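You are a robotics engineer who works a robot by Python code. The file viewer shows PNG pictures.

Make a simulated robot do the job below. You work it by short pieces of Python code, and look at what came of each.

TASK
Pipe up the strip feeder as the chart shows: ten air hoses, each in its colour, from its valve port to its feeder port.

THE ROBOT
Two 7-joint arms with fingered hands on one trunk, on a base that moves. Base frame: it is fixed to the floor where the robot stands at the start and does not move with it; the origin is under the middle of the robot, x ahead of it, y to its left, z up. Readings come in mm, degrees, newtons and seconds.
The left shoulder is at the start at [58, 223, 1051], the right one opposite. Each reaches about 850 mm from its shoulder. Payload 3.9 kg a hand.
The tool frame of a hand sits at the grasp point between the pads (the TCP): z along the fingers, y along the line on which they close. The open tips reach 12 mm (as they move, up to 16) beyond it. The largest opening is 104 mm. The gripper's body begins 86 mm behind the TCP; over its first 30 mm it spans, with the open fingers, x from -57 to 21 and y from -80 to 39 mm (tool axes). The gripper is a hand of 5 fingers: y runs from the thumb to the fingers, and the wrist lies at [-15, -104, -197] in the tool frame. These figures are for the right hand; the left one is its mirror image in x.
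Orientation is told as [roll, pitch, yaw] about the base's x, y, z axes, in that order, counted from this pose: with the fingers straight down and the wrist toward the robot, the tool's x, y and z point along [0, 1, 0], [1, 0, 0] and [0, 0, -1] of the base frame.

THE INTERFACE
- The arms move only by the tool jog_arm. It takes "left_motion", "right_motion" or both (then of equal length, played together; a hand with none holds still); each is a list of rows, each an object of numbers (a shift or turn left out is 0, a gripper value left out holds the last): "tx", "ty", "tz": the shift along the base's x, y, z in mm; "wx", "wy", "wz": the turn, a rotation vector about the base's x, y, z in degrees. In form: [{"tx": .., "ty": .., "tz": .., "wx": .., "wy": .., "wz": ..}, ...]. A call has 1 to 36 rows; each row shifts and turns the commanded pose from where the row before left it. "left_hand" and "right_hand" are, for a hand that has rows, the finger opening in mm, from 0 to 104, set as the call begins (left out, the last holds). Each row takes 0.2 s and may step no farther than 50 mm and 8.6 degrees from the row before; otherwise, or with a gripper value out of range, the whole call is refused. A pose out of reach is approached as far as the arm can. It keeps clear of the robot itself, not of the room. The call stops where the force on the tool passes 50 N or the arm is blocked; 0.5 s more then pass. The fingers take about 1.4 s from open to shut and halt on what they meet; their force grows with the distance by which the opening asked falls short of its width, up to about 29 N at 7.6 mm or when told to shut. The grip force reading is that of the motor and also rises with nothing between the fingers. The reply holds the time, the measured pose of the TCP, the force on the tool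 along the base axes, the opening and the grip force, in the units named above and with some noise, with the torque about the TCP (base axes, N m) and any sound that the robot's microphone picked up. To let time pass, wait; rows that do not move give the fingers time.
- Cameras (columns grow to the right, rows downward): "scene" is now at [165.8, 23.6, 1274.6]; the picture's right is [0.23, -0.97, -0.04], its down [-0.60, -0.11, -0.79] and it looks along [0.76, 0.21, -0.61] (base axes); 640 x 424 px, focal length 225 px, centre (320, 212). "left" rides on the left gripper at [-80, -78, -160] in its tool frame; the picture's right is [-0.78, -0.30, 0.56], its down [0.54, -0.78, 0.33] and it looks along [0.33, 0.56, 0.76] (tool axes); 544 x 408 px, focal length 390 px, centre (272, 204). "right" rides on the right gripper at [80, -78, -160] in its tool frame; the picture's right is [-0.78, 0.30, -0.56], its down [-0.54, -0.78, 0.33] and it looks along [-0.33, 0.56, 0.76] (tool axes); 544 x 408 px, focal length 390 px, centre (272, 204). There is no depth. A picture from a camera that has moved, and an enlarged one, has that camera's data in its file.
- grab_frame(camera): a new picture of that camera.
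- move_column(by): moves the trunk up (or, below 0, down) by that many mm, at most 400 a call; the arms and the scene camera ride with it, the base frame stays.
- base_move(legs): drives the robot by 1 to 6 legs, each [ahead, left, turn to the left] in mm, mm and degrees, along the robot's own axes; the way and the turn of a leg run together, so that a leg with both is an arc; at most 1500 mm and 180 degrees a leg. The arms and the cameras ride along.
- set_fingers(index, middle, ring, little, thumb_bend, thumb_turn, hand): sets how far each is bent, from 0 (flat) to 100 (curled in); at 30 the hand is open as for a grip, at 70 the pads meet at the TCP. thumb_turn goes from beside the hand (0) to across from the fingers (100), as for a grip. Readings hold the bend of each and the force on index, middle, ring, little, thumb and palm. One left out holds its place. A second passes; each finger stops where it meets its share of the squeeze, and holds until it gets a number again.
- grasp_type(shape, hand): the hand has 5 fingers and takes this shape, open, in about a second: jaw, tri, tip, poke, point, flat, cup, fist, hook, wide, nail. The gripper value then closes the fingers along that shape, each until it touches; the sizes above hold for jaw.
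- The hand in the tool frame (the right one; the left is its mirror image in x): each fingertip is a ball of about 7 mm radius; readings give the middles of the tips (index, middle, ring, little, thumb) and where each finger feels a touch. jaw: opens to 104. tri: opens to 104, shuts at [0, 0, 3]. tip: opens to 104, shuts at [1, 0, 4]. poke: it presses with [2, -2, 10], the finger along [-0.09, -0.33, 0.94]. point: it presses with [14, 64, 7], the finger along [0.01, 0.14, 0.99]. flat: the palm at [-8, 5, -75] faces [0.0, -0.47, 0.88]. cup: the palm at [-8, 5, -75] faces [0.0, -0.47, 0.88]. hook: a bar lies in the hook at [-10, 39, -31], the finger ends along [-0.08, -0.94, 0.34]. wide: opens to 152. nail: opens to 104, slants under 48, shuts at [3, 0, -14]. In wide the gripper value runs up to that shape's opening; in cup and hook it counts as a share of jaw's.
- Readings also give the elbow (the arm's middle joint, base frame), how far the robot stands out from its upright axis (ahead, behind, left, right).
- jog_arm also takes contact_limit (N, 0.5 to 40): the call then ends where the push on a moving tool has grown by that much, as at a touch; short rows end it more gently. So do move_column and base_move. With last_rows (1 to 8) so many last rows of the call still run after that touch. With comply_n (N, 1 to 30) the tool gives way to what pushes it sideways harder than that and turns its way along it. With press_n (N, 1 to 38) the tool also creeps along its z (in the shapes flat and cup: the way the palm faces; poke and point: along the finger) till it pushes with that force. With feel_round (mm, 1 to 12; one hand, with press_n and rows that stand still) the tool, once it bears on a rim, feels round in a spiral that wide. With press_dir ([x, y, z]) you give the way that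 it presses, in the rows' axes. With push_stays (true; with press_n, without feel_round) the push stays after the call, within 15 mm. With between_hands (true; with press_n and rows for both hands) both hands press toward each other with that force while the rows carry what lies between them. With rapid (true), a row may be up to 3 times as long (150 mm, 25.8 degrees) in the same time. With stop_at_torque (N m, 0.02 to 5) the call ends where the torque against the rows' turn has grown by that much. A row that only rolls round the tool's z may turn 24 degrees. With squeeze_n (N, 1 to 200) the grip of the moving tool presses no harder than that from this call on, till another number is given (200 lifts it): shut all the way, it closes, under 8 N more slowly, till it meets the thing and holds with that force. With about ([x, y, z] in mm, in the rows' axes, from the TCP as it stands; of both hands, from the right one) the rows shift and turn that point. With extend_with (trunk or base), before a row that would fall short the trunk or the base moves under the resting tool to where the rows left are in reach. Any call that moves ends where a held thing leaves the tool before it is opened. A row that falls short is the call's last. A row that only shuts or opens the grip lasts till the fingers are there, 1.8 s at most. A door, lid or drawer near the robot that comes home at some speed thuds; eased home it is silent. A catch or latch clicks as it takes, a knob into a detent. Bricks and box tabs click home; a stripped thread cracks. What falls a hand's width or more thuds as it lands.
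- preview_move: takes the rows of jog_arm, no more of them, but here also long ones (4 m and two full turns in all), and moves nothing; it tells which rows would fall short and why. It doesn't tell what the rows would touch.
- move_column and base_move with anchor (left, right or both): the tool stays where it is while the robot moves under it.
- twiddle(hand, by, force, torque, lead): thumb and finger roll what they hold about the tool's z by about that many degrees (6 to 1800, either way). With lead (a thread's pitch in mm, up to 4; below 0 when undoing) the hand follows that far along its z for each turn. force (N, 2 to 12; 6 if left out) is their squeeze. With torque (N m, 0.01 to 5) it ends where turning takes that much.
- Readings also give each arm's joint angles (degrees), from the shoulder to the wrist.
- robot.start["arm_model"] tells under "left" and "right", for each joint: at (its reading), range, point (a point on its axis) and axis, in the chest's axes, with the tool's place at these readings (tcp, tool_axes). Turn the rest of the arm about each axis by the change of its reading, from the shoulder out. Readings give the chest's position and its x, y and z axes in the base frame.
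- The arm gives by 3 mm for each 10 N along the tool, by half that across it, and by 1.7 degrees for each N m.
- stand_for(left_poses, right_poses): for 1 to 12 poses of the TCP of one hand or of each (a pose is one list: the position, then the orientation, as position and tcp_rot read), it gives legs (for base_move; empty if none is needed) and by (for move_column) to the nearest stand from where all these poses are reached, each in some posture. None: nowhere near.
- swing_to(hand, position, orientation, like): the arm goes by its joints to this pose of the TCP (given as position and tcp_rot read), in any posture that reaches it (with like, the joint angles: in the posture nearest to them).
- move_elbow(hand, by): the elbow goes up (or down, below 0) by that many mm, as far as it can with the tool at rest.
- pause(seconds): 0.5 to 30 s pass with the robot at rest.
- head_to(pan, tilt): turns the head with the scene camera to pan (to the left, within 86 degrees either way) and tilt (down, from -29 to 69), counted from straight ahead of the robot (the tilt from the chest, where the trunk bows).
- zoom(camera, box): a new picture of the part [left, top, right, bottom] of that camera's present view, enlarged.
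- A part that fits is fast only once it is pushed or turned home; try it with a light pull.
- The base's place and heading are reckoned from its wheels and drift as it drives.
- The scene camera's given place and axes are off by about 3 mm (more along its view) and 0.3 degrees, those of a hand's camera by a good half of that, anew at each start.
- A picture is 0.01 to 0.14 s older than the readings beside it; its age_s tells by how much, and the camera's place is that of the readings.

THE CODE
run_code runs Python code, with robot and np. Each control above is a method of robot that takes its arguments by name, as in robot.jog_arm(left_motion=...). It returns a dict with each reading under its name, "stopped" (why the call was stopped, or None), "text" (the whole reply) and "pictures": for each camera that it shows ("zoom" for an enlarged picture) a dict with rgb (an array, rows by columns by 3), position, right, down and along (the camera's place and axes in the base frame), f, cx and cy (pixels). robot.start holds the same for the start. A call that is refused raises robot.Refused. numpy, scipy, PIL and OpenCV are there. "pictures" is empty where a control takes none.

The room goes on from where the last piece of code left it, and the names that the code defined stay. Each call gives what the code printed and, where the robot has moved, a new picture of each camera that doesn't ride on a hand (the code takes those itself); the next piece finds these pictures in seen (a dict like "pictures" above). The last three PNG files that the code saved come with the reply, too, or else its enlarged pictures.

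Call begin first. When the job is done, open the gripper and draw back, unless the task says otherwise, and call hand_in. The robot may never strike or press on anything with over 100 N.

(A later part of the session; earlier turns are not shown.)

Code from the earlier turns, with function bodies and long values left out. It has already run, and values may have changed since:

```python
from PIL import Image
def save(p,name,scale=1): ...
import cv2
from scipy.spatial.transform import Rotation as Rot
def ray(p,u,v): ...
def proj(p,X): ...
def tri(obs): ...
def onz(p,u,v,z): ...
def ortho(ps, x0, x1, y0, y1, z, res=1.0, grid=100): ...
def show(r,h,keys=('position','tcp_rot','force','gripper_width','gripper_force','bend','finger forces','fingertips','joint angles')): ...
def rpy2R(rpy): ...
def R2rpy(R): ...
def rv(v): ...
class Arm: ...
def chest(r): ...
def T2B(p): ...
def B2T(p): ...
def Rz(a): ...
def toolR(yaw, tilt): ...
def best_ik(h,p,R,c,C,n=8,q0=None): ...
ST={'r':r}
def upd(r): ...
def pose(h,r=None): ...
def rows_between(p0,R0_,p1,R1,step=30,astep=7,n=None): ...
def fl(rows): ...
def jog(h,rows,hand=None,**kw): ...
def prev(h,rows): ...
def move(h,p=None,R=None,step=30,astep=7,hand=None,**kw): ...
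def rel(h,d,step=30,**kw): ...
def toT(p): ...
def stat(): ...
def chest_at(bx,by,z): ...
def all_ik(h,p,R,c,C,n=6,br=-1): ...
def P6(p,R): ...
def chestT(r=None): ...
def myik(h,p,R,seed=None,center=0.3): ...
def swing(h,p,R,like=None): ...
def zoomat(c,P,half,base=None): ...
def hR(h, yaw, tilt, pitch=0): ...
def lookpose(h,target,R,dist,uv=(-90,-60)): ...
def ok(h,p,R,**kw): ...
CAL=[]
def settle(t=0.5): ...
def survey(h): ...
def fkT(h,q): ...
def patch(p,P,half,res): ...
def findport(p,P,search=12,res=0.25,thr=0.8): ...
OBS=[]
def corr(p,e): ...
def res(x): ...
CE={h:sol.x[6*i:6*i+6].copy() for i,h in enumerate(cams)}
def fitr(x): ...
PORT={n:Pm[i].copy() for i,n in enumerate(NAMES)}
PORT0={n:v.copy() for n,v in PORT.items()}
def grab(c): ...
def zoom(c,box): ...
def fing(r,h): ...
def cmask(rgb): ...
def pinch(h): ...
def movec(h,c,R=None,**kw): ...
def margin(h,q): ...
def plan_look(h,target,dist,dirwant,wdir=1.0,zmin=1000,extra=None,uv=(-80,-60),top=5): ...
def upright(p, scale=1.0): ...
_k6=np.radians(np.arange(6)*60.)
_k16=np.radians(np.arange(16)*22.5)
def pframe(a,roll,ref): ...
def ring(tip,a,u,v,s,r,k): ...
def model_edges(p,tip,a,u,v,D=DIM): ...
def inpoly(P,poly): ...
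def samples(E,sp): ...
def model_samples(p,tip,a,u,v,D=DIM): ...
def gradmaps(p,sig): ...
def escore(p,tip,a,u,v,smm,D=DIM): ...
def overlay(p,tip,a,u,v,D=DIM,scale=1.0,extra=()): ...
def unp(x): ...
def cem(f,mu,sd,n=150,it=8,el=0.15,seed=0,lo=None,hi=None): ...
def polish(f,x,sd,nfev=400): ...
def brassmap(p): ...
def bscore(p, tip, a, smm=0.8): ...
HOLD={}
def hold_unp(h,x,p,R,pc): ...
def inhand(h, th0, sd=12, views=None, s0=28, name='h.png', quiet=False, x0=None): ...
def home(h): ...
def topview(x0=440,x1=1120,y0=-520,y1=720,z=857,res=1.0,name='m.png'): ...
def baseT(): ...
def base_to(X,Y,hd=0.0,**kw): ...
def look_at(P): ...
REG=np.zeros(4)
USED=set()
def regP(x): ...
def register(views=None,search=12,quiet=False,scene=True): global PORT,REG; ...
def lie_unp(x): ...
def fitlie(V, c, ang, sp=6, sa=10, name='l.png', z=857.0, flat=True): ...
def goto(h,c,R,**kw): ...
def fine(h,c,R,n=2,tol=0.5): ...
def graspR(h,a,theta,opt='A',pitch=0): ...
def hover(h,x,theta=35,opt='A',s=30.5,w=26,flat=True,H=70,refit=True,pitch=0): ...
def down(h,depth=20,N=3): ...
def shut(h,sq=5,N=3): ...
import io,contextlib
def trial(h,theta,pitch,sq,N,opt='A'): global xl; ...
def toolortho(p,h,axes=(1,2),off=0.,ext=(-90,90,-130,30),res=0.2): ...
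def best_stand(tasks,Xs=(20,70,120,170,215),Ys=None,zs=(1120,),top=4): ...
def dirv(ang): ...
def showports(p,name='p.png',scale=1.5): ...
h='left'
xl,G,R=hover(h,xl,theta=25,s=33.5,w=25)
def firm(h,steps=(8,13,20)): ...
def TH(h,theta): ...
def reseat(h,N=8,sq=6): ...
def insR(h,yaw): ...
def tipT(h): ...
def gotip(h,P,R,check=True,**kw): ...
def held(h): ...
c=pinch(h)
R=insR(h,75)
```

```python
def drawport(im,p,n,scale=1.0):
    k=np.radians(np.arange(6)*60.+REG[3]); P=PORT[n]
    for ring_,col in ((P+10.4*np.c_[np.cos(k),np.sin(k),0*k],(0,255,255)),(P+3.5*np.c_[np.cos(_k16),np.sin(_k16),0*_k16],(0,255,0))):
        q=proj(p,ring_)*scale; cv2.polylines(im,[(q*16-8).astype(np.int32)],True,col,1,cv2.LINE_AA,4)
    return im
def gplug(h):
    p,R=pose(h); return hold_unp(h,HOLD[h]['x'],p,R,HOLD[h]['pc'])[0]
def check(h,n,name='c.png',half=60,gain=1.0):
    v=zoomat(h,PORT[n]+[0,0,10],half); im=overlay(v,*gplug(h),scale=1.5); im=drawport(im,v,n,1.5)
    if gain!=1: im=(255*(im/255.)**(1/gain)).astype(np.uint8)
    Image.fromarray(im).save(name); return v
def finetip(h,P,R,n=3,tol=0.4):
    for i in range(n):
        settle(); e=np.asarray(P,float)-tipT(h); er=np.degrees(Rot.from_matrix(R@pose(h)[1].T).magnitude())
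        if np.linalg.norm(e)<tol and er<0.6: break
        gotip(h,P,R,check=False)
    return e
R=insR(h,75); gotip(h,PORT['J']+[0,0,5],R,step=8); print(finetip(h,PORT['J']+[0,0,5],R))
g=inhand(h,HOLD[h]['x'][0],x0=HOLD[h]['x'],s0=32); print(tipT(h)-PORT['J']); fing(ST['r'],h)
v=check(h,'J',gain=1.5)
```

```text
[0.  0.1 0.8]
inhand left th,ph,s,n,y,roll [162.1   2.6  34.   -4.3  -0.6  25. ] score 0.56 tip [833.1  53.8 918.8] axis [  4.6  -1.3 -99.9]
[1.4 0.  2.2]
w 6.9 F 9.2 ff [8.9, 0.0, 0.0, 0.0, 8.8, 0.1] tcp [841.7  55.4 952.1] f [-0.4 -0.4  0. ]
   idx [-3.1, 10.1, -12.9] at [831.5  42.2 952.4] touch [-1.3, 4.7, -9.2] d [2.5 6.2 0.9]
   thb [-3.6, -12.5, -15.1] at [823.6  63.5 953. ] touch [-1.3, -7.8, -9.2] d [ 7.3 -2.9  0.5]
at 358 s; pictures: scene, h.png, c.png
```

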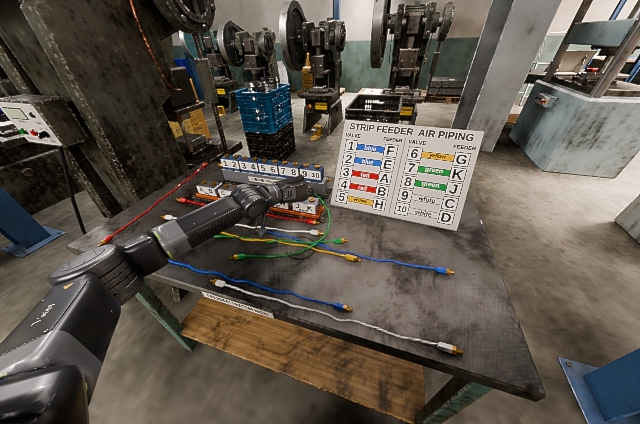

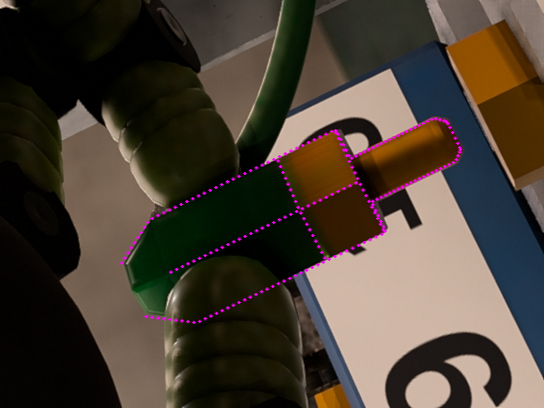

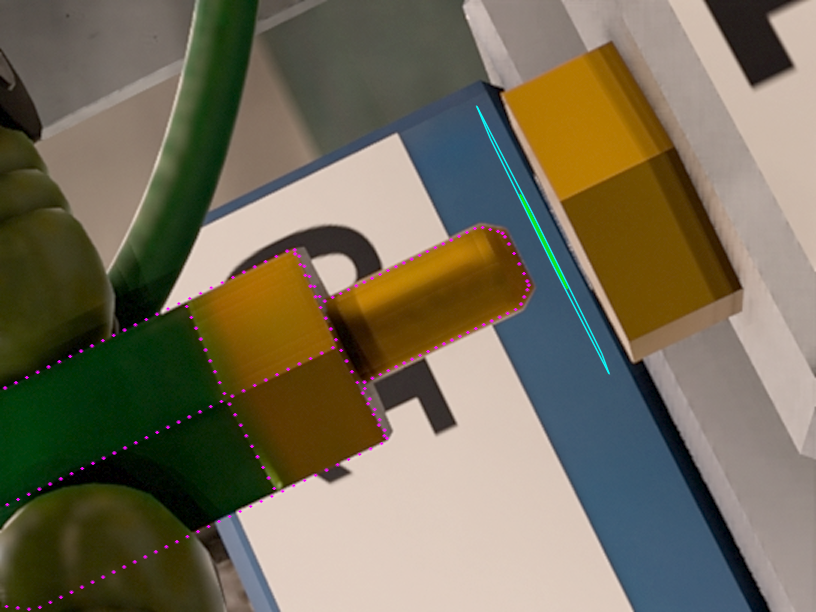

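```python
np.set_printoptions(precision=2)
for i in range(4):
    rr=robot.grab_frame(camera=h); q=toT(rr['pictures'][h]); p,R_=pose(h)
    print(R_.T@(q['position']-p),R_.T@q['along']*100,q['position'],p,[k for k in rr if k!='pictures'][:5])
    if i==1: settle()
for i in range(3):
    r=settle(); q=toT(robot.grab_frame(camera=h)['pictures'][h]); p,R_=pose(h); print(R_.T@(q['position']-p),R_.T@q['along']*100,q['position'],p,r['chest position'])
np.set_printoptions(precision=1)
```

```text
[ -80.93  -78.11 -160.29] [33.48 55.54 76.12] [651.29  86.62 918.9 ] [841.74  55.41 952.1 ] ['stopped', 'text', 'taken']
[ -80.93  -78.11 -160.29] [33.48 55.54 76.12] [651.29  86.62 918.9 ] [841.74  55.41 952.1 ] ['stopped', 'text', 'taken']
[ -80.79  -78.26 -160.29] [33.38 55.58 76.14] [651.12  86.76 918.7 ] [841.54  55.45 951.9 ] ['stopped', 'text', 'taken']
[ -80.79  -78.26 -160.29] [33.38 55.58 76.14] [651.12  86.76 918.7 ] [841.54  55.45 951.9 ] ['stopped', 'text', 'taken']
[ -80.79  -78.26 -160.29] [33.38 55.59 76.13] [651.02  86.77 918.6 ] [841.44  55.46 951.8 ] [162.2, -209.2, 1124.1]
[ -80.8   -78.17 -160.33] [33.38 55.58 76.14] [651.02  86.77 918.6 ] [841.46  55.56 951.8 ] [162.2, -209.2, 1124.1]
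[ -80.79  -78.26 -160.29] [33.38 55.58 76.14] [651.02  86.77 918.6 ] [841.44  55.46 951.8 ] [162.2, -209.2, 1124.1]
at 360 s; pictures: scene
```

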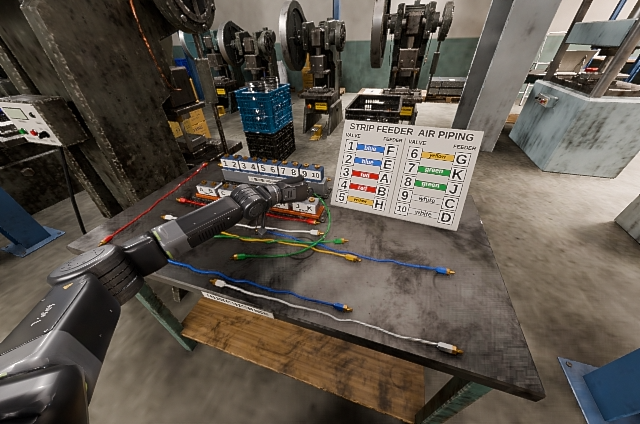

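```python
NUT=dict(R=10.4,H=8.,rh=3.6)
def nut_samples(p,P,yaw,D=NUT):
    k=_k6+np.radians(yaw); top=P+D['R']*np.c_[np.cos(k),np.sin(k),0*k]; bot=top-[0,0,D['H']]; cam=p['position']
    fn=np.c_[np.cos(k-np.pi/6),np.sin(k-np.pi/6),0*k]; vis=((cam-top)*fn).sum(1)>0; d=cam-P; el=np.degrees(np.arctan2(d[2],np.hypot(d[0],d[1])))
    qt,qb=proj(p,top),proj(p,bot); E=[]
    for i in range(6):
        j=(i+1)%6
        if vis[i] or el>2: E.append((qt[i-1],qt[i],1.0))
        if vis[i]: E.append((qb[i-1],qb[i],0.5))
        if vis[i] or vis[j]: E.append((qt[i],qb[i],2.5 if vis[i]!=vis[j] else 1.0))
    if el>10:
        qh=proj(p,P+D['rh']*np.c_[np.cos(_k16),np.sin(_k16),0*_k16]); E+=[(qh[i-1],qh[i],1.0) for i in range(16)]
    sc=p['f']/((P-cam)@p['along']); Q,N,W=samples(E,0.6*sc); return Q,N,W/sc,sc
def edge_val(p,Q,N,W,sig):
    G=gradmaps(p,max(0.8,sig)); g=cv2.remap(G,(Q[:,0]-.5).astype(np.float32)[None],(Q[:,1]-.5).astype(np.float32)[None],cv2.INTER_LINEAR)[0]
    e=np.sqrt(np.maximum(0,g[:,0]*N[:,0]**2+2*g[:,1]*N[:,0]*N[:,1]+g[:,2]*N[:,1]**2)); t=np.sqrt(np.maximum(0,g[:,0]*N[:,1]**2-2*g[:,1]*N[:,0]*N[:,1]+g[:,2]*N[:,0]**2))
    e=np.maximum(e-0.7*t,0); return float((W*e/(e+2.0)).sum()/W.sum())
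def nscore(p,P,yaw,smm,D=NUT):
    Q,N,W,sc=nut_samples(p,P,yaw,D)
    if 'sc' not in p: p['sc']=sc
    return edge_val(p,Q,N,W,smm*p['sc'])
outs=[]
for k,n,uv,s in OBS:
    hh,p=CAL[k]
    if hh=='scene': continue
    q=corr(p,CE[hh]); dist=np.linalg.norm(q['position']-PORT0[n])
    if dist>330 or s<0.9 or not(40<uv[0]<500 and 40<uv[1]<370): continue
    def f(x): return -nscore(q,onz(q,uv[0]+x[0],uv[1]+x[1],PORT0[n][2]),x[2]-0.35,0.3,dict(R=x[3],H=x[4],rh=x[5]))
    sc_,x=polish(f,[0,0,0,10.4,8,3.6],[.5,.5,2,.3,.5,.3],250); outs.append([n.isdigit(),-sc_,*x[2:]])
outs=np.array(outs); print(len(outs))
for t in (0,1): print(np.round(np.median(outs[outs[:,0]==t],0),2).tolist(),np.round(outs[outs[:,0]==t].std(0),2).tolist())
```

```text
9
[0.0, 0.55, -0.25, 10.43, 7.22, 3.66] [0.0, 0.01, 0.34, 0.03, 0.08, 0.05]
numpy/_core/fromnumeric.py:3860: RuntimeWarning: Mean of empty slice.
  return _methods._mean(a, axis=axis, dtype=dtype,
numpy/_core/_methods.py:136: RuntimeWarning: invalid value encountered in divide
  ret = um.true_divide(
numpy/_core/_methods.py:222: RuntimeWarning: Degrees of freedom <= 0 for slice
  ret = _var(a, axis=axis, dtype=dtype, out=out, ddof=ddof,
numpy/_core/_methods.py:180: RuntimeWarning: invalid value encountered in divide
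  arrmean = um.true_divide(arrmean, div, out=arrmean,
numpy/_core/_methods.py:211: RuntimeWarning: invalid value encountered in divide
  ret = um.true_divide(
[nan, nan, nan, nan, nan, nan] [nan, nan, nan, nan, nan, nan]
at 360 s; pictures: none, as the robot has not moved
```

```python
NUT.update(R=10.42,H=7.2,rh=3.65)
def fitnut(v,P0,sd=2.0):
    d=P0-v['position']; d/=np.linalg.norm(d)
    def f(x,s): return -nscore(v,P0+x,REG[3]-0.35,s)+0.002*(((x@d)/2.0)**2+(x@x)/16)
    _,x=cem(lambda x:f(x,0.6),[0,0,0],[sd]*3,n=50,it=4); _,x=polish(lambda x:f(x,0.3),x,[.5]*3,150); s,x=polish(lambda x:f(x,0.15),x,[.3]*3,150)
    return P0+x,-s
def measure(h,n,name='c.png',sd=3,fresh=False,th0=None,quiet=False):
    p,R=pose(h); H=HOLD[h]; pc=H['pc']; x0=H['x'].copy()
    mid=(PORT[n]+p+R@pc)/2; v=zoomat(h,mid+[0,0,2],82)
    def pri(x): return 0.003*((x[1]/6)**2+((x[3]-x0[3])/2.5)**2+(x[4]/1.2)**2+((x[2]-x0[2])/5)**2+((x[0]-x0[0])/20)**2)
    def f(x,s): return -escore(v,*hold_unp(h,x,p,R,pc)[0],s)+pri(x)
    _,x=cem(lambda x:f(x,0.6),x0,[sd,2,1.5,1,0.5,5],n=70,it=5); _,x=polish(lambda x:f(x,0.35),x,[2,1,.5,.5,.5,5],300); s,x=polish(lambda x:f(x,0.18),x,[1,1,.3,.3,.3,3],300)
    g,tt,at=hold_unp(h,x,p,R,pc); H.update(x=x,tip=tt,a=at,score=-s)
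    N,sn=fitnut(v,PORT[n])
    im=overlay(v,*g,scale=1.5); Q,_,W,_=nut_samples(v,N,REG[3]-0.35)
    im=(255*(im/255.)**0.75).astype(np.uint8)
    for q in Q*1.5: cv2.circle(im,(int(q[0]*16-8),int(q[1]*16-8)),16,(0,255,255),-1,cv2.LINE_AA,4)
    if name: Image.fromarray(im).save(name)
    H['im']=im
    if not quiet: print('hold',x,'sc %.2f'%-s,'| nut-PORT',N-PORT[n],'sc %.2f'%sn,'| tip-nut',g[0]-N,'axis',g[1][:2]*57.3,'cam',R.T@(v['position']-p))
    return N,g
for i in range(2): N,g=measure(h,'J')
```

```text
hold [161.9   2.5  34.1  -5.   -0.3  25.1] sc 0.56 | nut-PORT [-0.1  0.  -1.9] sc 0.54 | tip-nut [ 2.2 -0.1  3.8] axis [ 2.8 -0.7] cam [ -79.5  -76.5 -157.9]
hold [162.    2.4  34.   -5.2  -0.2  25.1] sc 0.55 | nut-PORT [ 0.8 -0.1 -1.9] sc 0.54 | tip-nut [1.4 0.1 3.8] axis [ 2.6 -0.6] cam [ -79.5  -76.5 -157.9]
at 360 s; pictures: c.png
```

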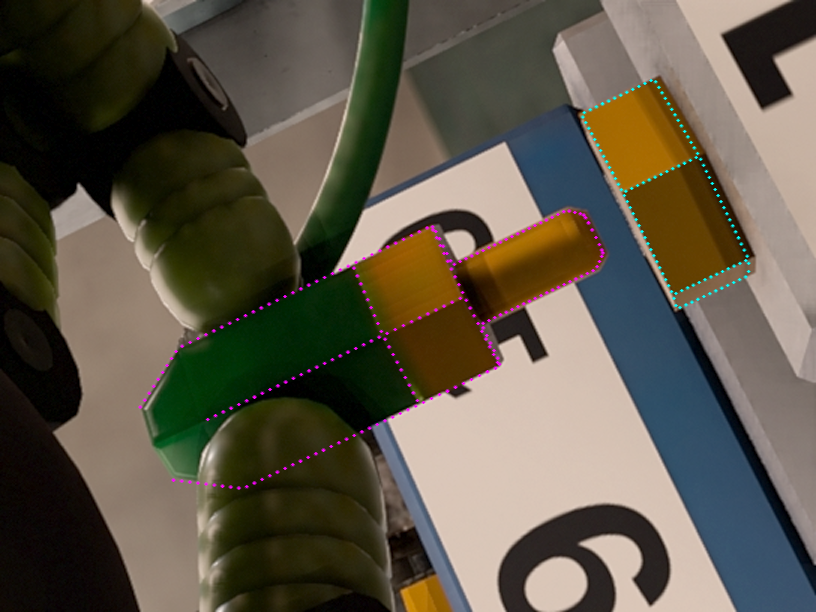

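```python
N=PORT['J']+[0.3,0,-1.9]
R=insR(h,75); gotip(h,N+[0,0,3],R,check=False); finetip(h,N+[0,0,3],R)
N,g=measure(h,'J',name=None)
for i in range(3):
    r=rel(h,[0,0,-5],step=1,contact_limit=3); print(tipT(h)-N,B2T(r[h+'_force']),r[h+'_finger forces'])
    if r['stopped']: break
N2,g=measure(h,'J')
```

```text
hold [164.8   1.3  33.9  -6.6  -1.   25. ] sc 0.57 | nut-PORT [ 0.4  1.4 -2.2] sc 0.51 | tip-nut [-0.3  0.8  2.3] axis [-3.1  0.5] cam [ -78.9  -77.1 -156.9]
[-0.4 -0.7 -1.2] [ 0.5 -1.2  0.7] [10.0, 0.0, 0.0, 0.0, 8.3, 0.1]
STOPPED: stopped in row 3 (left hand): the force on the tool changed by as much as was asked; the commanded pose now lies on the row's line, as far along as the tool got
[-0.8  1.7 -3.1] [ 0.1  0.2 -1.4] [20.2, 0.0, 0.0, 0.0, 19.6, 0.0]
hold [161.5   4.   31.   -4.9   0.9  27.2] sc 0.49 | nut-PORT [-0.  -0.1 -0.9] sc 0.49 | tip-nut [ 0.7  0.  -1.2] axis [ 1.  -1.4] cam [ -76.9  -75.1 -157.7]
at 366 s; pictures: scene, c.png
```

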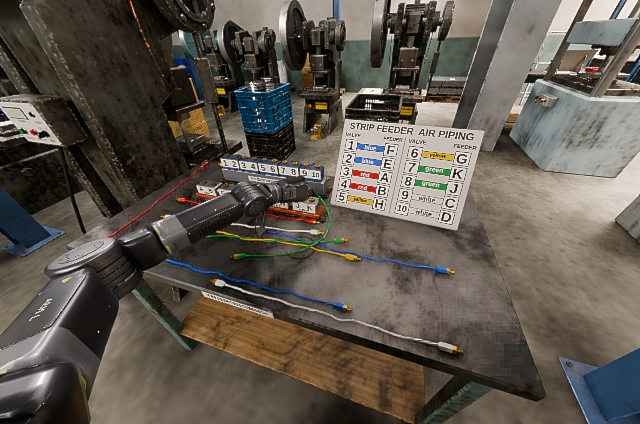

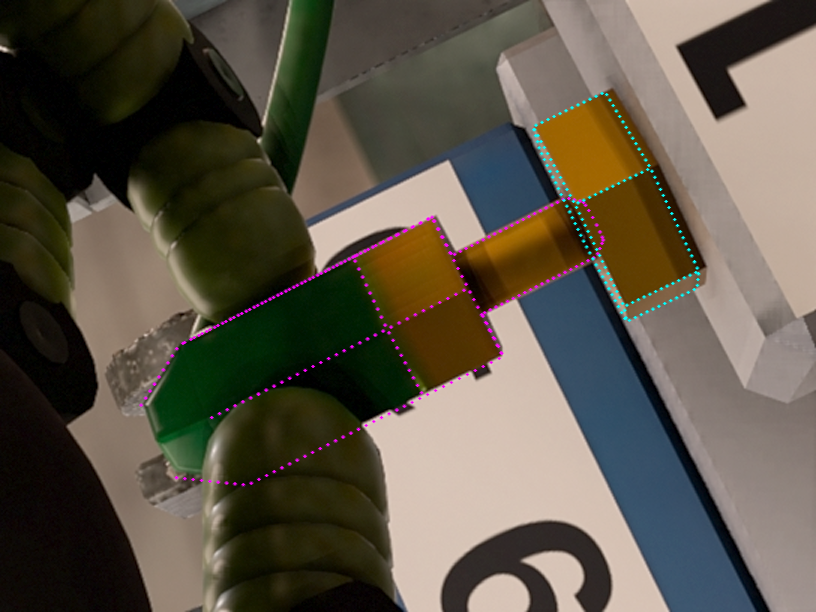

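```python
z0=pose(h)[0][2]
for i in range(8):
    r=jog(h,[dict(tz=-1),dict(tz=-1),{},{},{}],contact_limit=10); F=B2T(r.get(h+'_mean force',r[h+'_force']))
    print(i,round(pose(h)[0][2]-z0,1),F,r[h+'_finger forces'],[l for l in r['text'].split('\n') if 'click' in l or 'sound' in l])
    if r['stopped'] or F[2]>8: break
N2,g=measure(h,'J')
```

```text
0 0.1 [ 0.7 -1.2  1.3] [11.5, 0.1, 0.0, 0.1, 10.1, 0.0] []
1 0.0 [ 2.2 -1.7  2.9] [20.4, 0.0, 0.0, 0.0, 17.5, 0.0] []
2 -0.5 [ 2.2 -1.5  4.2] [20.6, 0.0, 0.0, 0.0, 17.5, 0.0] []
3 -3.8 [ 1.1 -1.4  4.3] [20.7, 0.0, 0.0, 0.0, 18.0, 0.0] []
4 -5.2 [ 2.3 -1.7  6.1] [21.5, 0.0, 0.1, 0.0, 18.3, 0.0] []
5 -5.9 [ 1.5 -0.8  7.2] [21.5, 0.1, 0.0, 0.0, 18.9, 0.0] []
6 -6.5 [ 2.1 -1.1  8.3] [21.6, 0.0, 0.0, 0.0, 19.3, 0.1] []
hold [160.4   2.2  29.8  -6.7   0.5  27. ] sc 0.41 | nut-PORT [ 0.8  0.3 -0.2] sc 0.55 | tip-nut [ 2.7 -0.5 -7.2] axis [1.9 0.5] cam [ -77.6  -77.  -158. ]
at 375 s; pictures: scene, c.png
```

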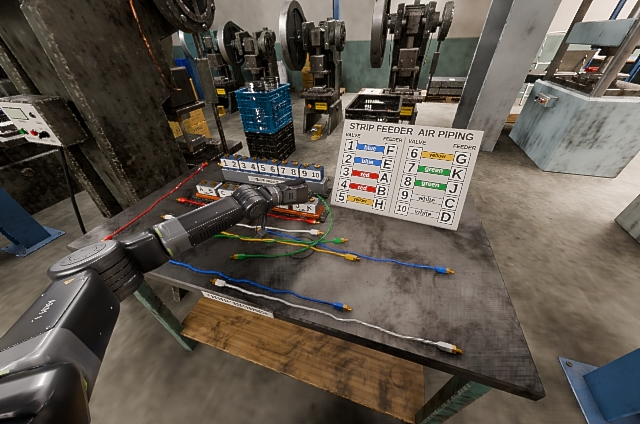

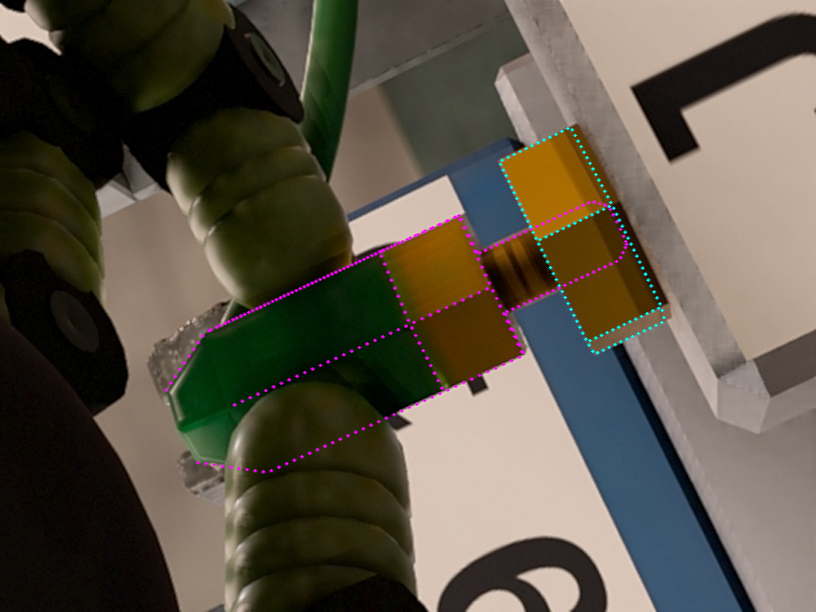

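```python
for i in range(10):
    r=jog(h,[dict(tz=-1),dict(tz=-1),{},{},{}],contact_limit=12); F=B2T(r.get(h+'_mean force',r[h+'_force']))
    print(i,round(pose(h)[0][2]-z0,1),F,r[h+'_finger forces'],[l for l in r['text'].split('\n') if 'click' in l or 'sound' in l])
    if r['stopped'] or F[2]>17 or 'click' in r['text']: break
N2,g=measure(h,'J')
```

```text
0 -7.0 [ 2.6 -1.1  9.2] [21.5, 0.1, 0.1, 0.1, 19.8, 0.0] []
1 -6.7 [ 2.3 -0.1 11.3] [21.7, 0.0, 0.0, 0.0, 20.5, 0.1] []
2 -8.5 [ 1.3 -0.6 12.5] [21.8, 0.0, 0.0, 0.1, 20.8, 0.0] []
3 -8.8 [ 1.3 -0.6 13.8] [22.0, 0.0, 0.1, 0.0, 21.1, 0.1] []
SOUND heard snap
4 -12.8 [ 1.  -0.3 11.6] [21.4, 0.0, 0.0, 0.0, 21.2, 0.0] []
5 -13.1 [ 0.8 -0.1 14.3] [21.5, 0.0, 0.1, 0.0, 21.3, 0.1] []
6 -13.6 [ 1.2  0.1 16.8] [22.2, 0.0, 0.1, 0.0, 21.9, 0.0] []
7 -14.0 [ 1.4  0.  18. ] [22.4, 0.0, 0.1, 0.0, 22.2, 0.0] []
hold [158.9   1.7  27.7  -7.5   0.9  26.8] sc 0.31 | nut-PORT [-0.8  0.  -0.7] sc 0.56 | tip-nut [  5.6  -0.9 -11.8] axis [3.8 1. ] cam [ -78.9  -77.  -158.6]
at 385 s; pictures: scene, c.png
```

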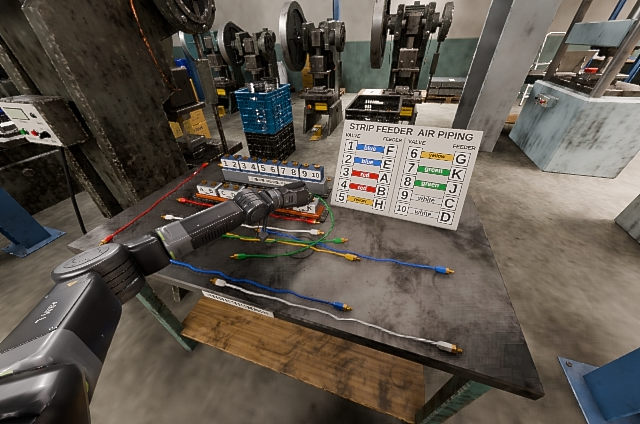

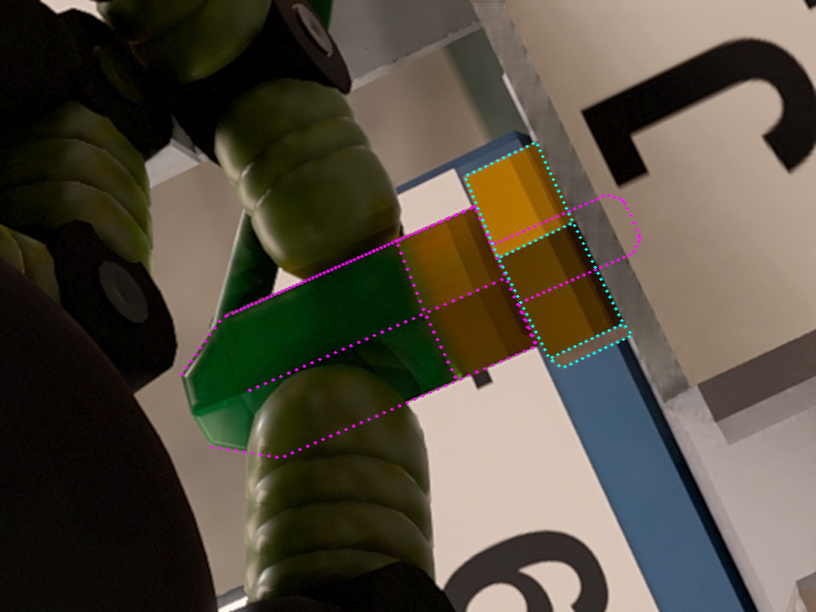

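```python
def mforce(h,r): return B2T(r.get(h+'_mean force',r[h+'_force']))
def pulltest(h,N=4):
    for i in range(14):
        F=mforce(h,ST['r'])[2]; d=4 if F>4 else 1.5
        r=jog(h,[dict(tz=d/2),dict(tz=d/2),{},{},{}]); F=mforce(h,r)
        if F[2]<-N or r['stopped']: break
    print('pull',F,'steps',i+1,r[h+'_finger forces']); 
    return F[2]<-N
zs=pose(h)[0][2]; okp=pulltest(h); print(okp,pose(h)[0][2]-zs)
v1=zoomat(h,PORT['J']+[0,0,15],70)
r=jog(h,[dict(tz=-2),dict(tz=-2),{},{},{}]); print(mforce(h,r))
r=jog(h,[{}]*5,hand=21); fing(r,h)
R=pose(h)[1]; back=-R[:,2].copy(); back[2]=0; back/=np.linalg.norm(back)
rel(h,back*25+[0,0,3],step=6); rel(h,back*45+[0,0,25],step=12); settle()
USED.add('J')
v2=zoomat(h,PORT['J']+[0,0,25],110)
Image.fromarray(np.hstack([v1['rgb'],v2['rgb']])).save('a.png')
goto(h,[640,100,1080],hR(h,50,-30)); home(h)
save(zoomat('scene',[780,50,920],90),'b.png',2)
```

```text
pull [ 0.  -2.7 -6.3] steps 9 [23.0, 0.0, 0.0, 0.1, 20.2, 0.0]
True 1.0
[ 2.2 -2.8 -1.9]
w 21.8 F 0.2 ff [0.1, 0.0, 0.0, 0.0, 0.1, 0.0] tcp [841.2  55.9 933.8] f [-0.1  0.1 -0.7]
   idx [-2.8, 17.6, -13.5] at [832.5  35.3 934.6]
   thb [-3.2, -18.5, -15.0] at [821.8  69.8 936.2]
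at 406 s; pictures: scene, a.png, b.png
```

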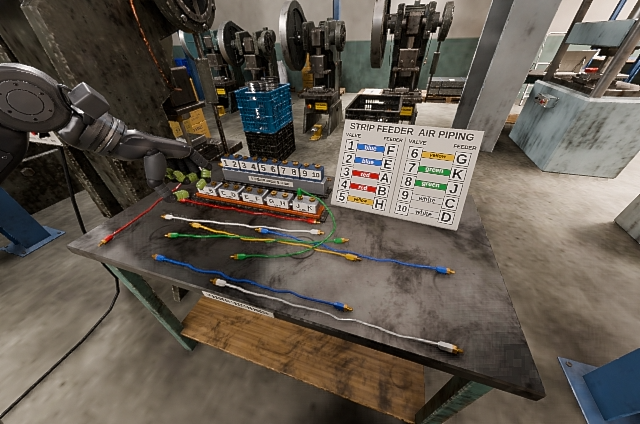

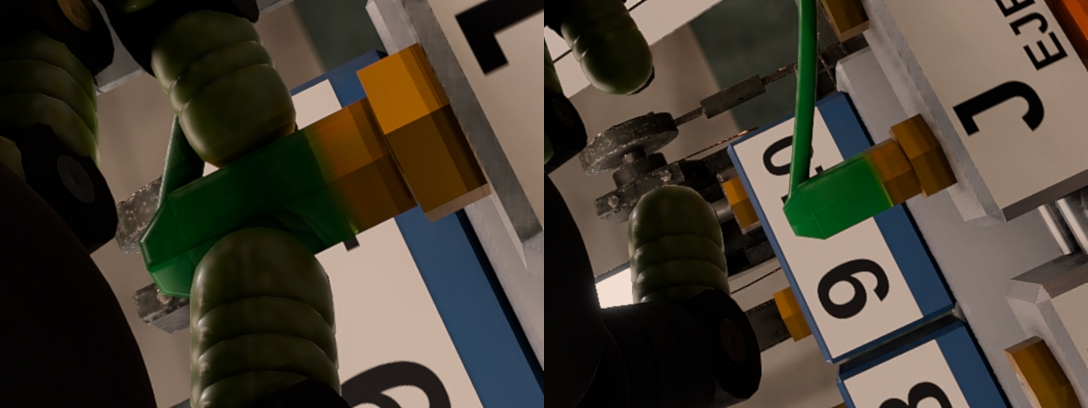

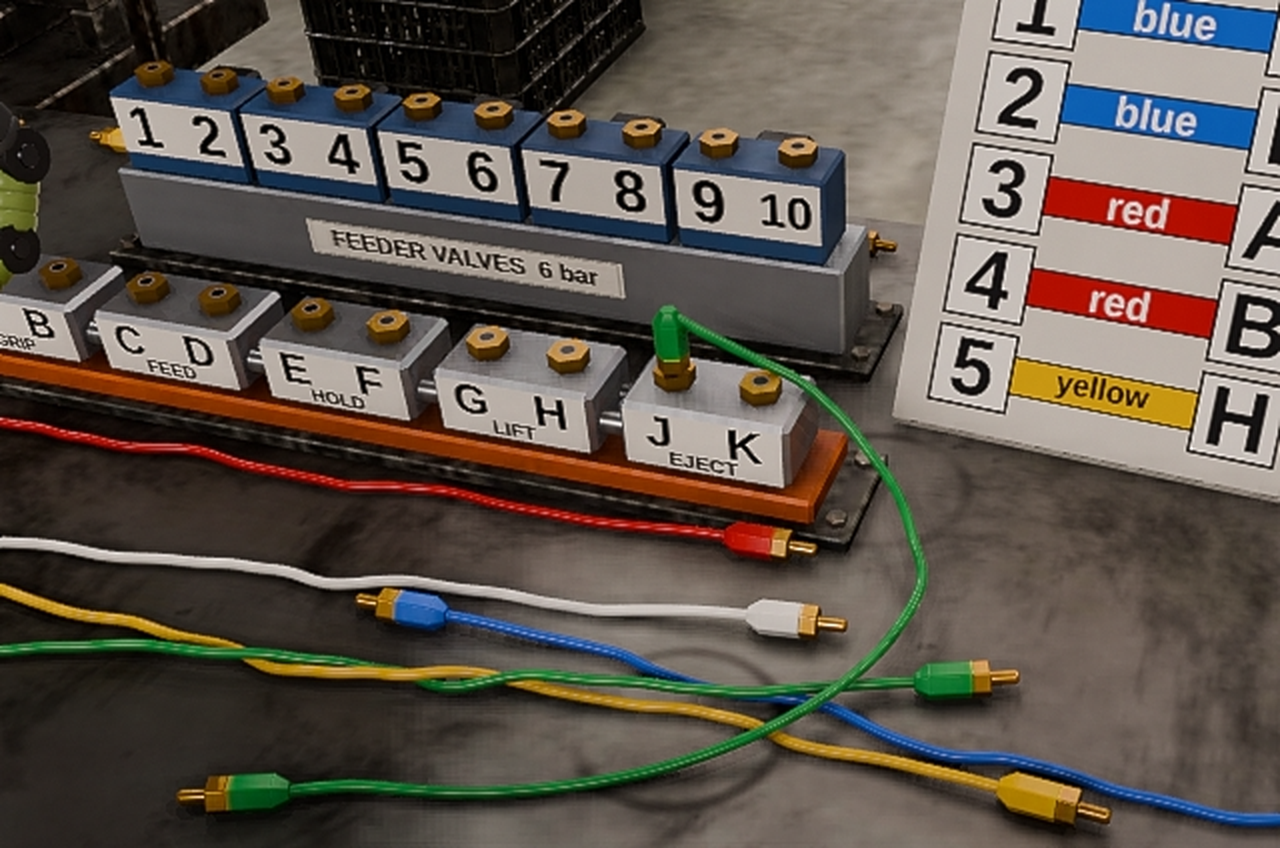

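```python
def drive(X,Y,look=None,**kw):
    global REG,PORT
    b0=baseT(); base_to(X,Y,**kw); b1=baseT()
    REG=REG+np.array([0.0*(b1[0]-b0[0]),-0.02*(b1[1]-b0[1]),0,0]); PORT=regP(REG)
    look_at(look if look is not None else [850,0.5*(Y+220),920]); settle(); register(search=18,quiet=True); register(search=5)
drive(100,290)
topview(x0=460,x1=1000,y0=-450,y1=650)
```

```text
base [104.7 274.6   0.4]
register 25 [1.85, -1.9, -0.01, 0.15] rms 0.08
at 411 s; pictures: scene, m.png
```

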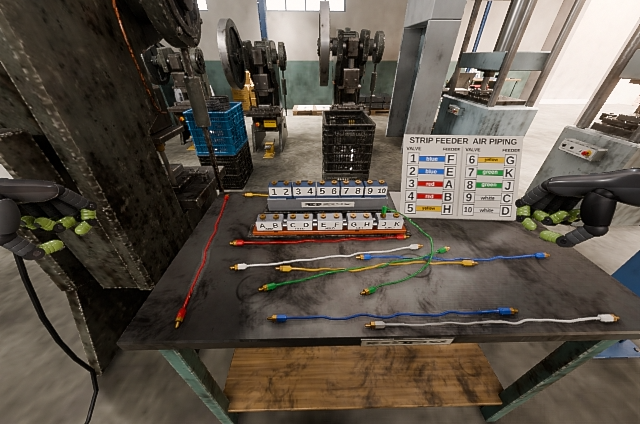

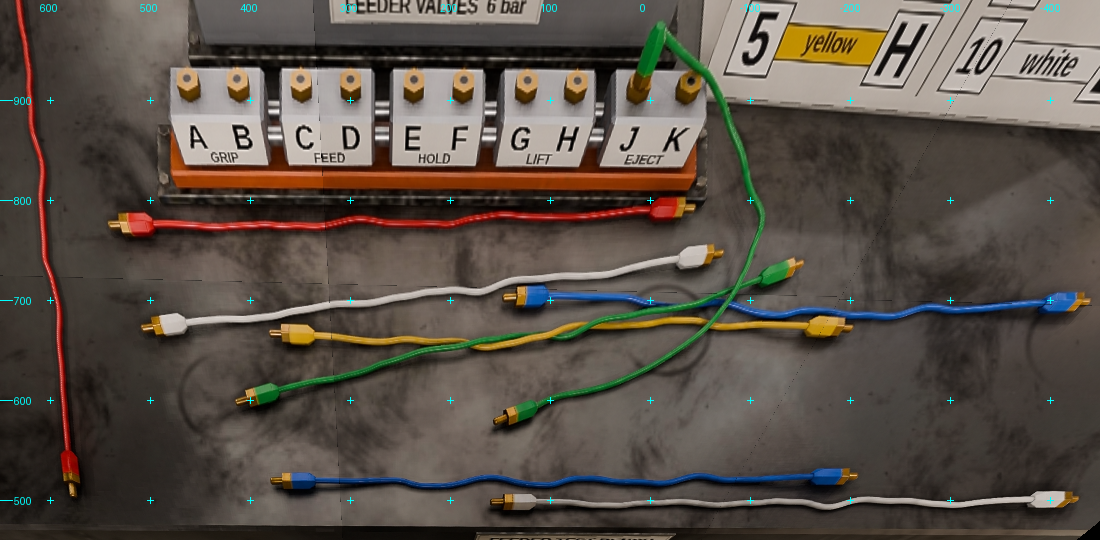

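```python
def quiet(f,*a,**k):
    with contextlib.redirect_stdout(io.StringIO()) as b: o=f(*a,**k)
    for l in b.getvalue().split('\n'):
        if l.startswith(('lying','SOUND','SHORT')) or ('STOPPED' in l and 'as was asked' not in l): print(l)
    return o
def pick(h,c,ang,theta=23,s=33,flat=True,z=857.,sp=6,H=70,scenefit=True,w=25,pitch=0):
    global xl
    xl=fitlie([zoomat('scene',[c[0],c[1],z],53)],c,ang,sp=sp,flat=flat,z=z,name=None) if scenefit else np.array([c[0],c[1],ang,z,0,0.])
    xl,G,R=quiet(hover,h,xl,theta=theta,s=s,w=w,flat=flat,H=H,pitch=pitch,refit=True if scenefit else sp)
    r=quiet(down,h,depth=22+xl[3]-857,N=4); fing(r,h)
    r=quiet(shut,h,5,4); r=jog(h,[{}]*5,hand=0,squeeze_n=8,press_n=4,press_dir=[0,0,-1])
    r=rel(h,[0,0,24],step=8)
    if not held(h) or r['stopped']: fing(r,h); print('NOT HELD'); save(zoomat(h,pinch(h),80),'h.png'); return False
    if not firm(h,(12,20)): print('LOST'); return False
    settle(); inhand(h,TH(h,theta-4),s0=s); return True
h='right'; pick(h,[587,135],115)
```

```text
lying [585.6 136.  110.  857.1  -0.2   1.5] score 0.56
lying [583.9 136.3 110.8 857.    0.3   3.4] score 0.58
w 25.6 F 0.0 ff [0.6, 0.1, 0.0, 0.1, 2.8, 0.0] tcp [589.2 128.9 844. ] f [0.8 0.3 3.6]
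   idx [2.0, 19.1, -13.2] at [608.2 132.7 857.1] touch [-2.0, 14.9, -7.6] d [-3.3 -2.9 -6.7]
   thb [3.0, -19.8, -16.4] at [572.  118.3 860.1] touch [-1.7, -22.0, -8.5] d [-1.6 -1.9 -9.1]
w 8.8 F 8.4 ff [8.5, 0.1, 0.0, 0.0, 8.7, 0.0] tcp [587.  129.6 865.3] f [-0.   0.5  0.4]
   idx [2.6, 9.7, -12.7] at [596.9 130.6 878.1] touch [2.7, 6.0, -12.2] d [-3.6 -1.1 -0.5]
   thb [4.2, -14.4, -15.0] at [574.2 122.5 880.6] touch [4.5, -8.3, -12.2] d [ 5.2  3.5 -2.4]
inhand right th,ph,s,n,y,roll [19.9  1.4 31.8  2.9 -0.9 27. ] score 0.62 tip [574.2 156.4 878.3] axis [-33.8  94.    5.5]
at 428 s; pictures: scene, l.png, h.png
```

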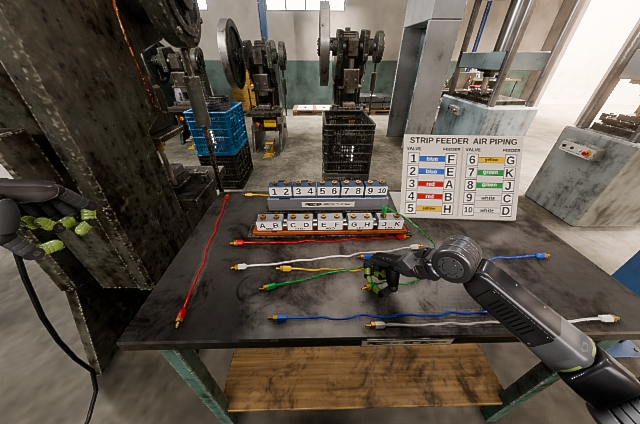

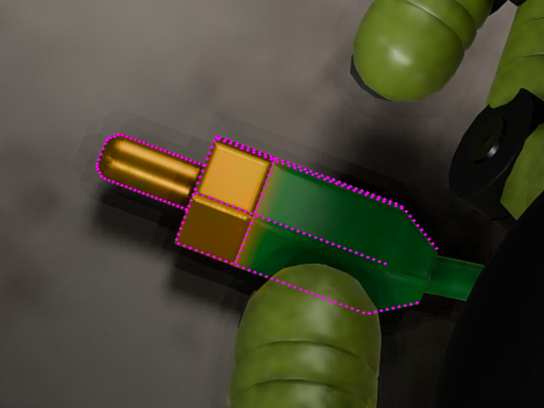

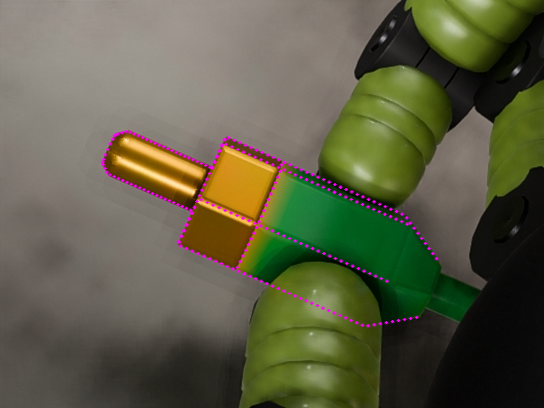

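```python
c=pinch(h); goto(h,c+[20,0,110],pose(h)[1],step=12)
R=insR(h,65); gotip(h,[760,110,1020],R,step=14,astep=4); fing(ST['r'],h)
drive(205,300); stat()
gotip(h,PORT['8']+[-40,0,40],R,step=14); gotip(h,PORT['8']+[0,0,10],R,step=8); settle(1)
N,g=measure(h,'8',sd=5)
save(zoomat('scene',[880,50,960],100),'b.png',1.5)
```

```text
w 8.0 F 8.7 ff [9.7, 0.0, 0.0, 0.1, 9.7, 0.0] tcp [ 772.7  108.  1052.8] f [-0.3 -0.  -0.3]
   idx [2.6, 9.7, -12.7] at [ 765.2  122.3 1054.4] touch [2.5, 5.4, -9.4] d [ 1.  -5.2 -0.9]
   thb [2.7, -13.3, -15.4] at [ 753.1  102.6 1055.8] touch [4.3, -9.0, -10.8] d [ 5.2  2.2 -3.2]
base [201.6 300.3   0.1]
register 19 [0.09, -2.31, 0.01, 0.15] rms 0.05
left [ 600.5  663.8 1108.9] y [ 98. -18.   0.] z [ -5. -25. -97.] w 21.8 F 0.1 q [ 77.  84. -36. 111. 103. -85.  24.] el [ 283.  851. 1122.]
right [ 870.   131.  1052.6] y [43. 90. -2.] z [ 85. -41. -34.] w 7.9 F 8.8 q [ 76.  40. -61. 103.  25. -56. -26.] el [ 492. -118. 1043.]
base [201.4 300.3] 0.1 chest [ 199.1  301.6 1122.3] out [674.0, 399.0, 615.0, 494.0] t 440.7
hold [14.5  4.2 31.1  2.7 -0.2 34.2] sc 0.57 | nut-PORT [-0.5 -0.9 -0.6] sc 0.61 | tip-nut [-1.7  3.7 11.7] axis [-4.2  4.7] cam [  78.3  -77.5 -161.2]
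at 446 s; pictures: scene, c.png, b.png
```

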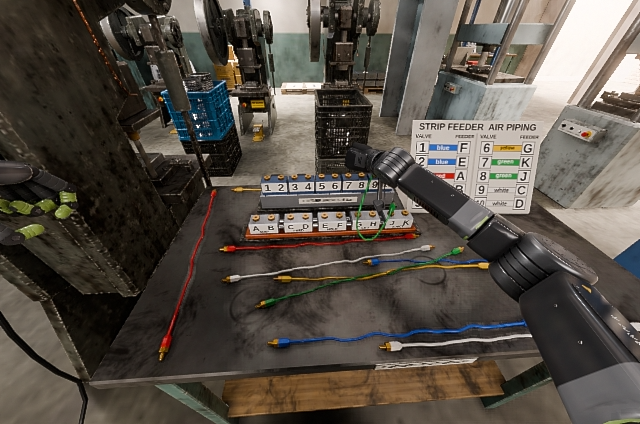

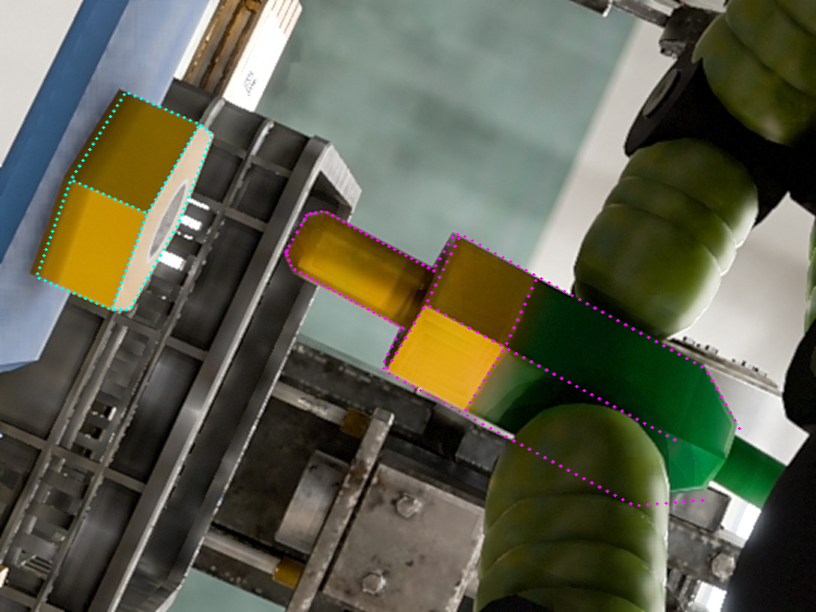

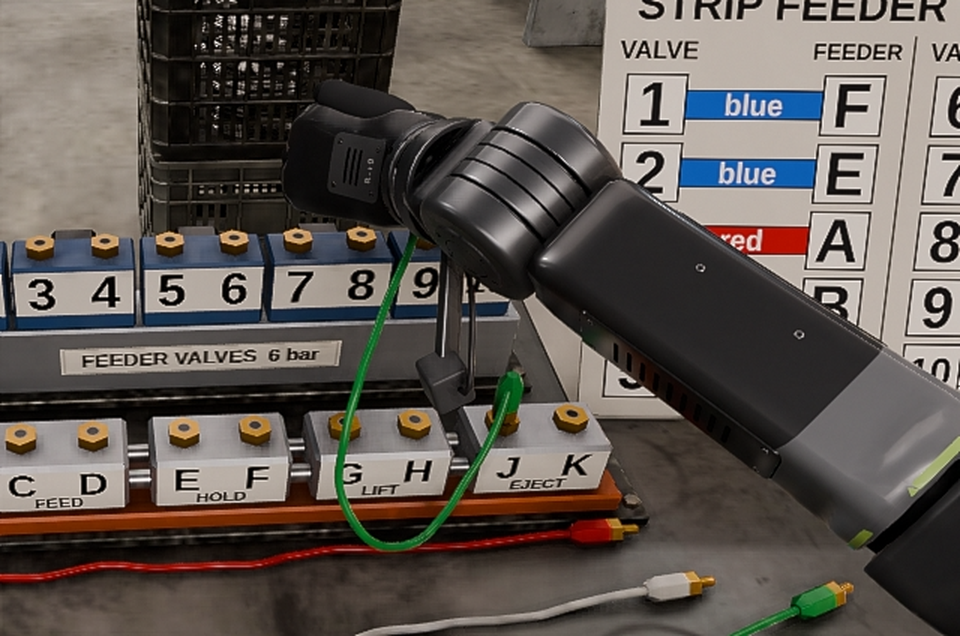

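```python
def servo(h,N,g,dz):
    w=np.degrees(np.cross(g[1],[0,0,-1.])); d=N+[0,0,dz]-g[0]
    if np.linalg.norm(w)<1.5: w=w*0
    n=int(max(1,np.ceil(np.linalg.norm(w)/3),np.ceil(np.linalg.norm(d)/5))); D=T2B(d)/n; W=T2B(w)/n
    ab=T2B(g[0]-pose(h)[0])
    jog(h,[dict(tx=D[0],ty=D[1],tz=D[2],wx=W[0],wy=W[1],wz=W[2])]*n+[{}]*4,about=[float(v) for v in ab]); settle()
def align(h,n,N=None,g=None,dz=3.5,it=4):
    if N is None: N,g=measure(h,n,sd=5)
    for i in range(it):
        servo(h,N,g,dz); N,g=measure(h,n)
        e=g[0]-N
        if HOLD[h]['score']<0.4 or np.linalg.norm(N-PORT[n])>5: print('DOUBTFUL'); return False,N,g
        if np.hypot(e[0],e[1])<0.8 and np.hypot(*g[1][:2])*57.3<3.5: return True,N,g
    return np.hypot(e[0],e[1])<1.3,N,g
okk,N,g=align(h,'8',N,g); print(okk)
```

```text
hold [14.8  3.4 30.3  5.3  0.6 32.8] sc 0.56 | nut-PORT [-0.7 -1.7 -0.5] sc 0.63 | tip-nut [2.9 0.4 4.1] axis [ 0.1 -0.8] cam [  77.7  -77.8 -161.9]
hold [14.6  3.7 30.5  5.6  1.5 34.4] sc 0.54 | nut-PORT [ 0.4 -1.1  0.1] sc 0.63 | tip-nut [-0.  -0.4  2.7] axis [ 0.  -0.5] cam [  77.9  -76.6 -161.2]
True
at 450 s; pictures: scene, c.png
```

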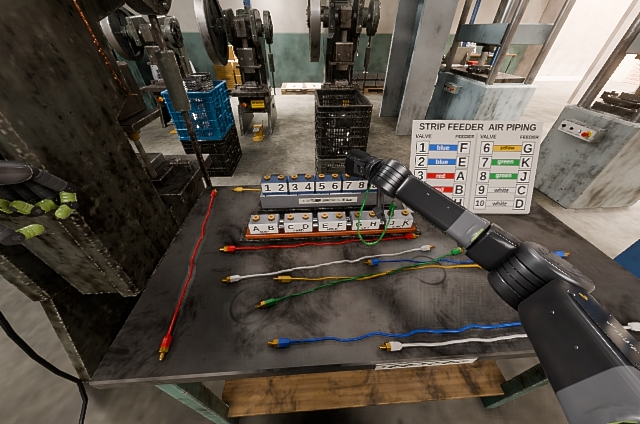

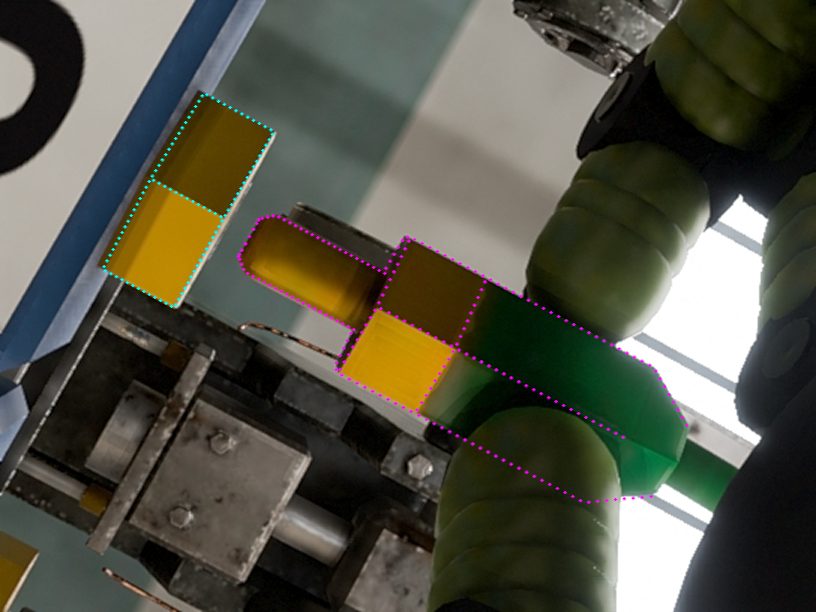

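```python
def enter(h,N,g,F=5):
    z0=pose(h)[0][2]-(g[0][2]-N[2])   # TCP height with the tip at the mouth
    r=jog(h,[dict(tz=-1.5)]*2+[{}]*2)
    r=jog(h,[{}]*14,press_n=F,press_dir=[0,0,-1]); print('enter depth',round(z0-pose(h)[0][2],1),mforce(h,r),r[h+'_finger forces'])
    return z0
z0=enter(h,N,g); N2,g2=measure(h,'8')
```

```text
enter depth 0.2 [ 0.  -0.5  4.4] [17.8, 0.0, 0.0, 0.0, 18.5, 0.1]
hold [13.7  2.  29.4  5.3  0.4 32.8] sc 0.55 | nut-PORT [-0.5 -1.3  0.9] sc 0.61 | tip-nut [-0.8 -1.2  0.2] axis [-1.4 -1.6] cam [  78.   -78.2 -162.7]
at 454 s; pictures: scene, c.png
```

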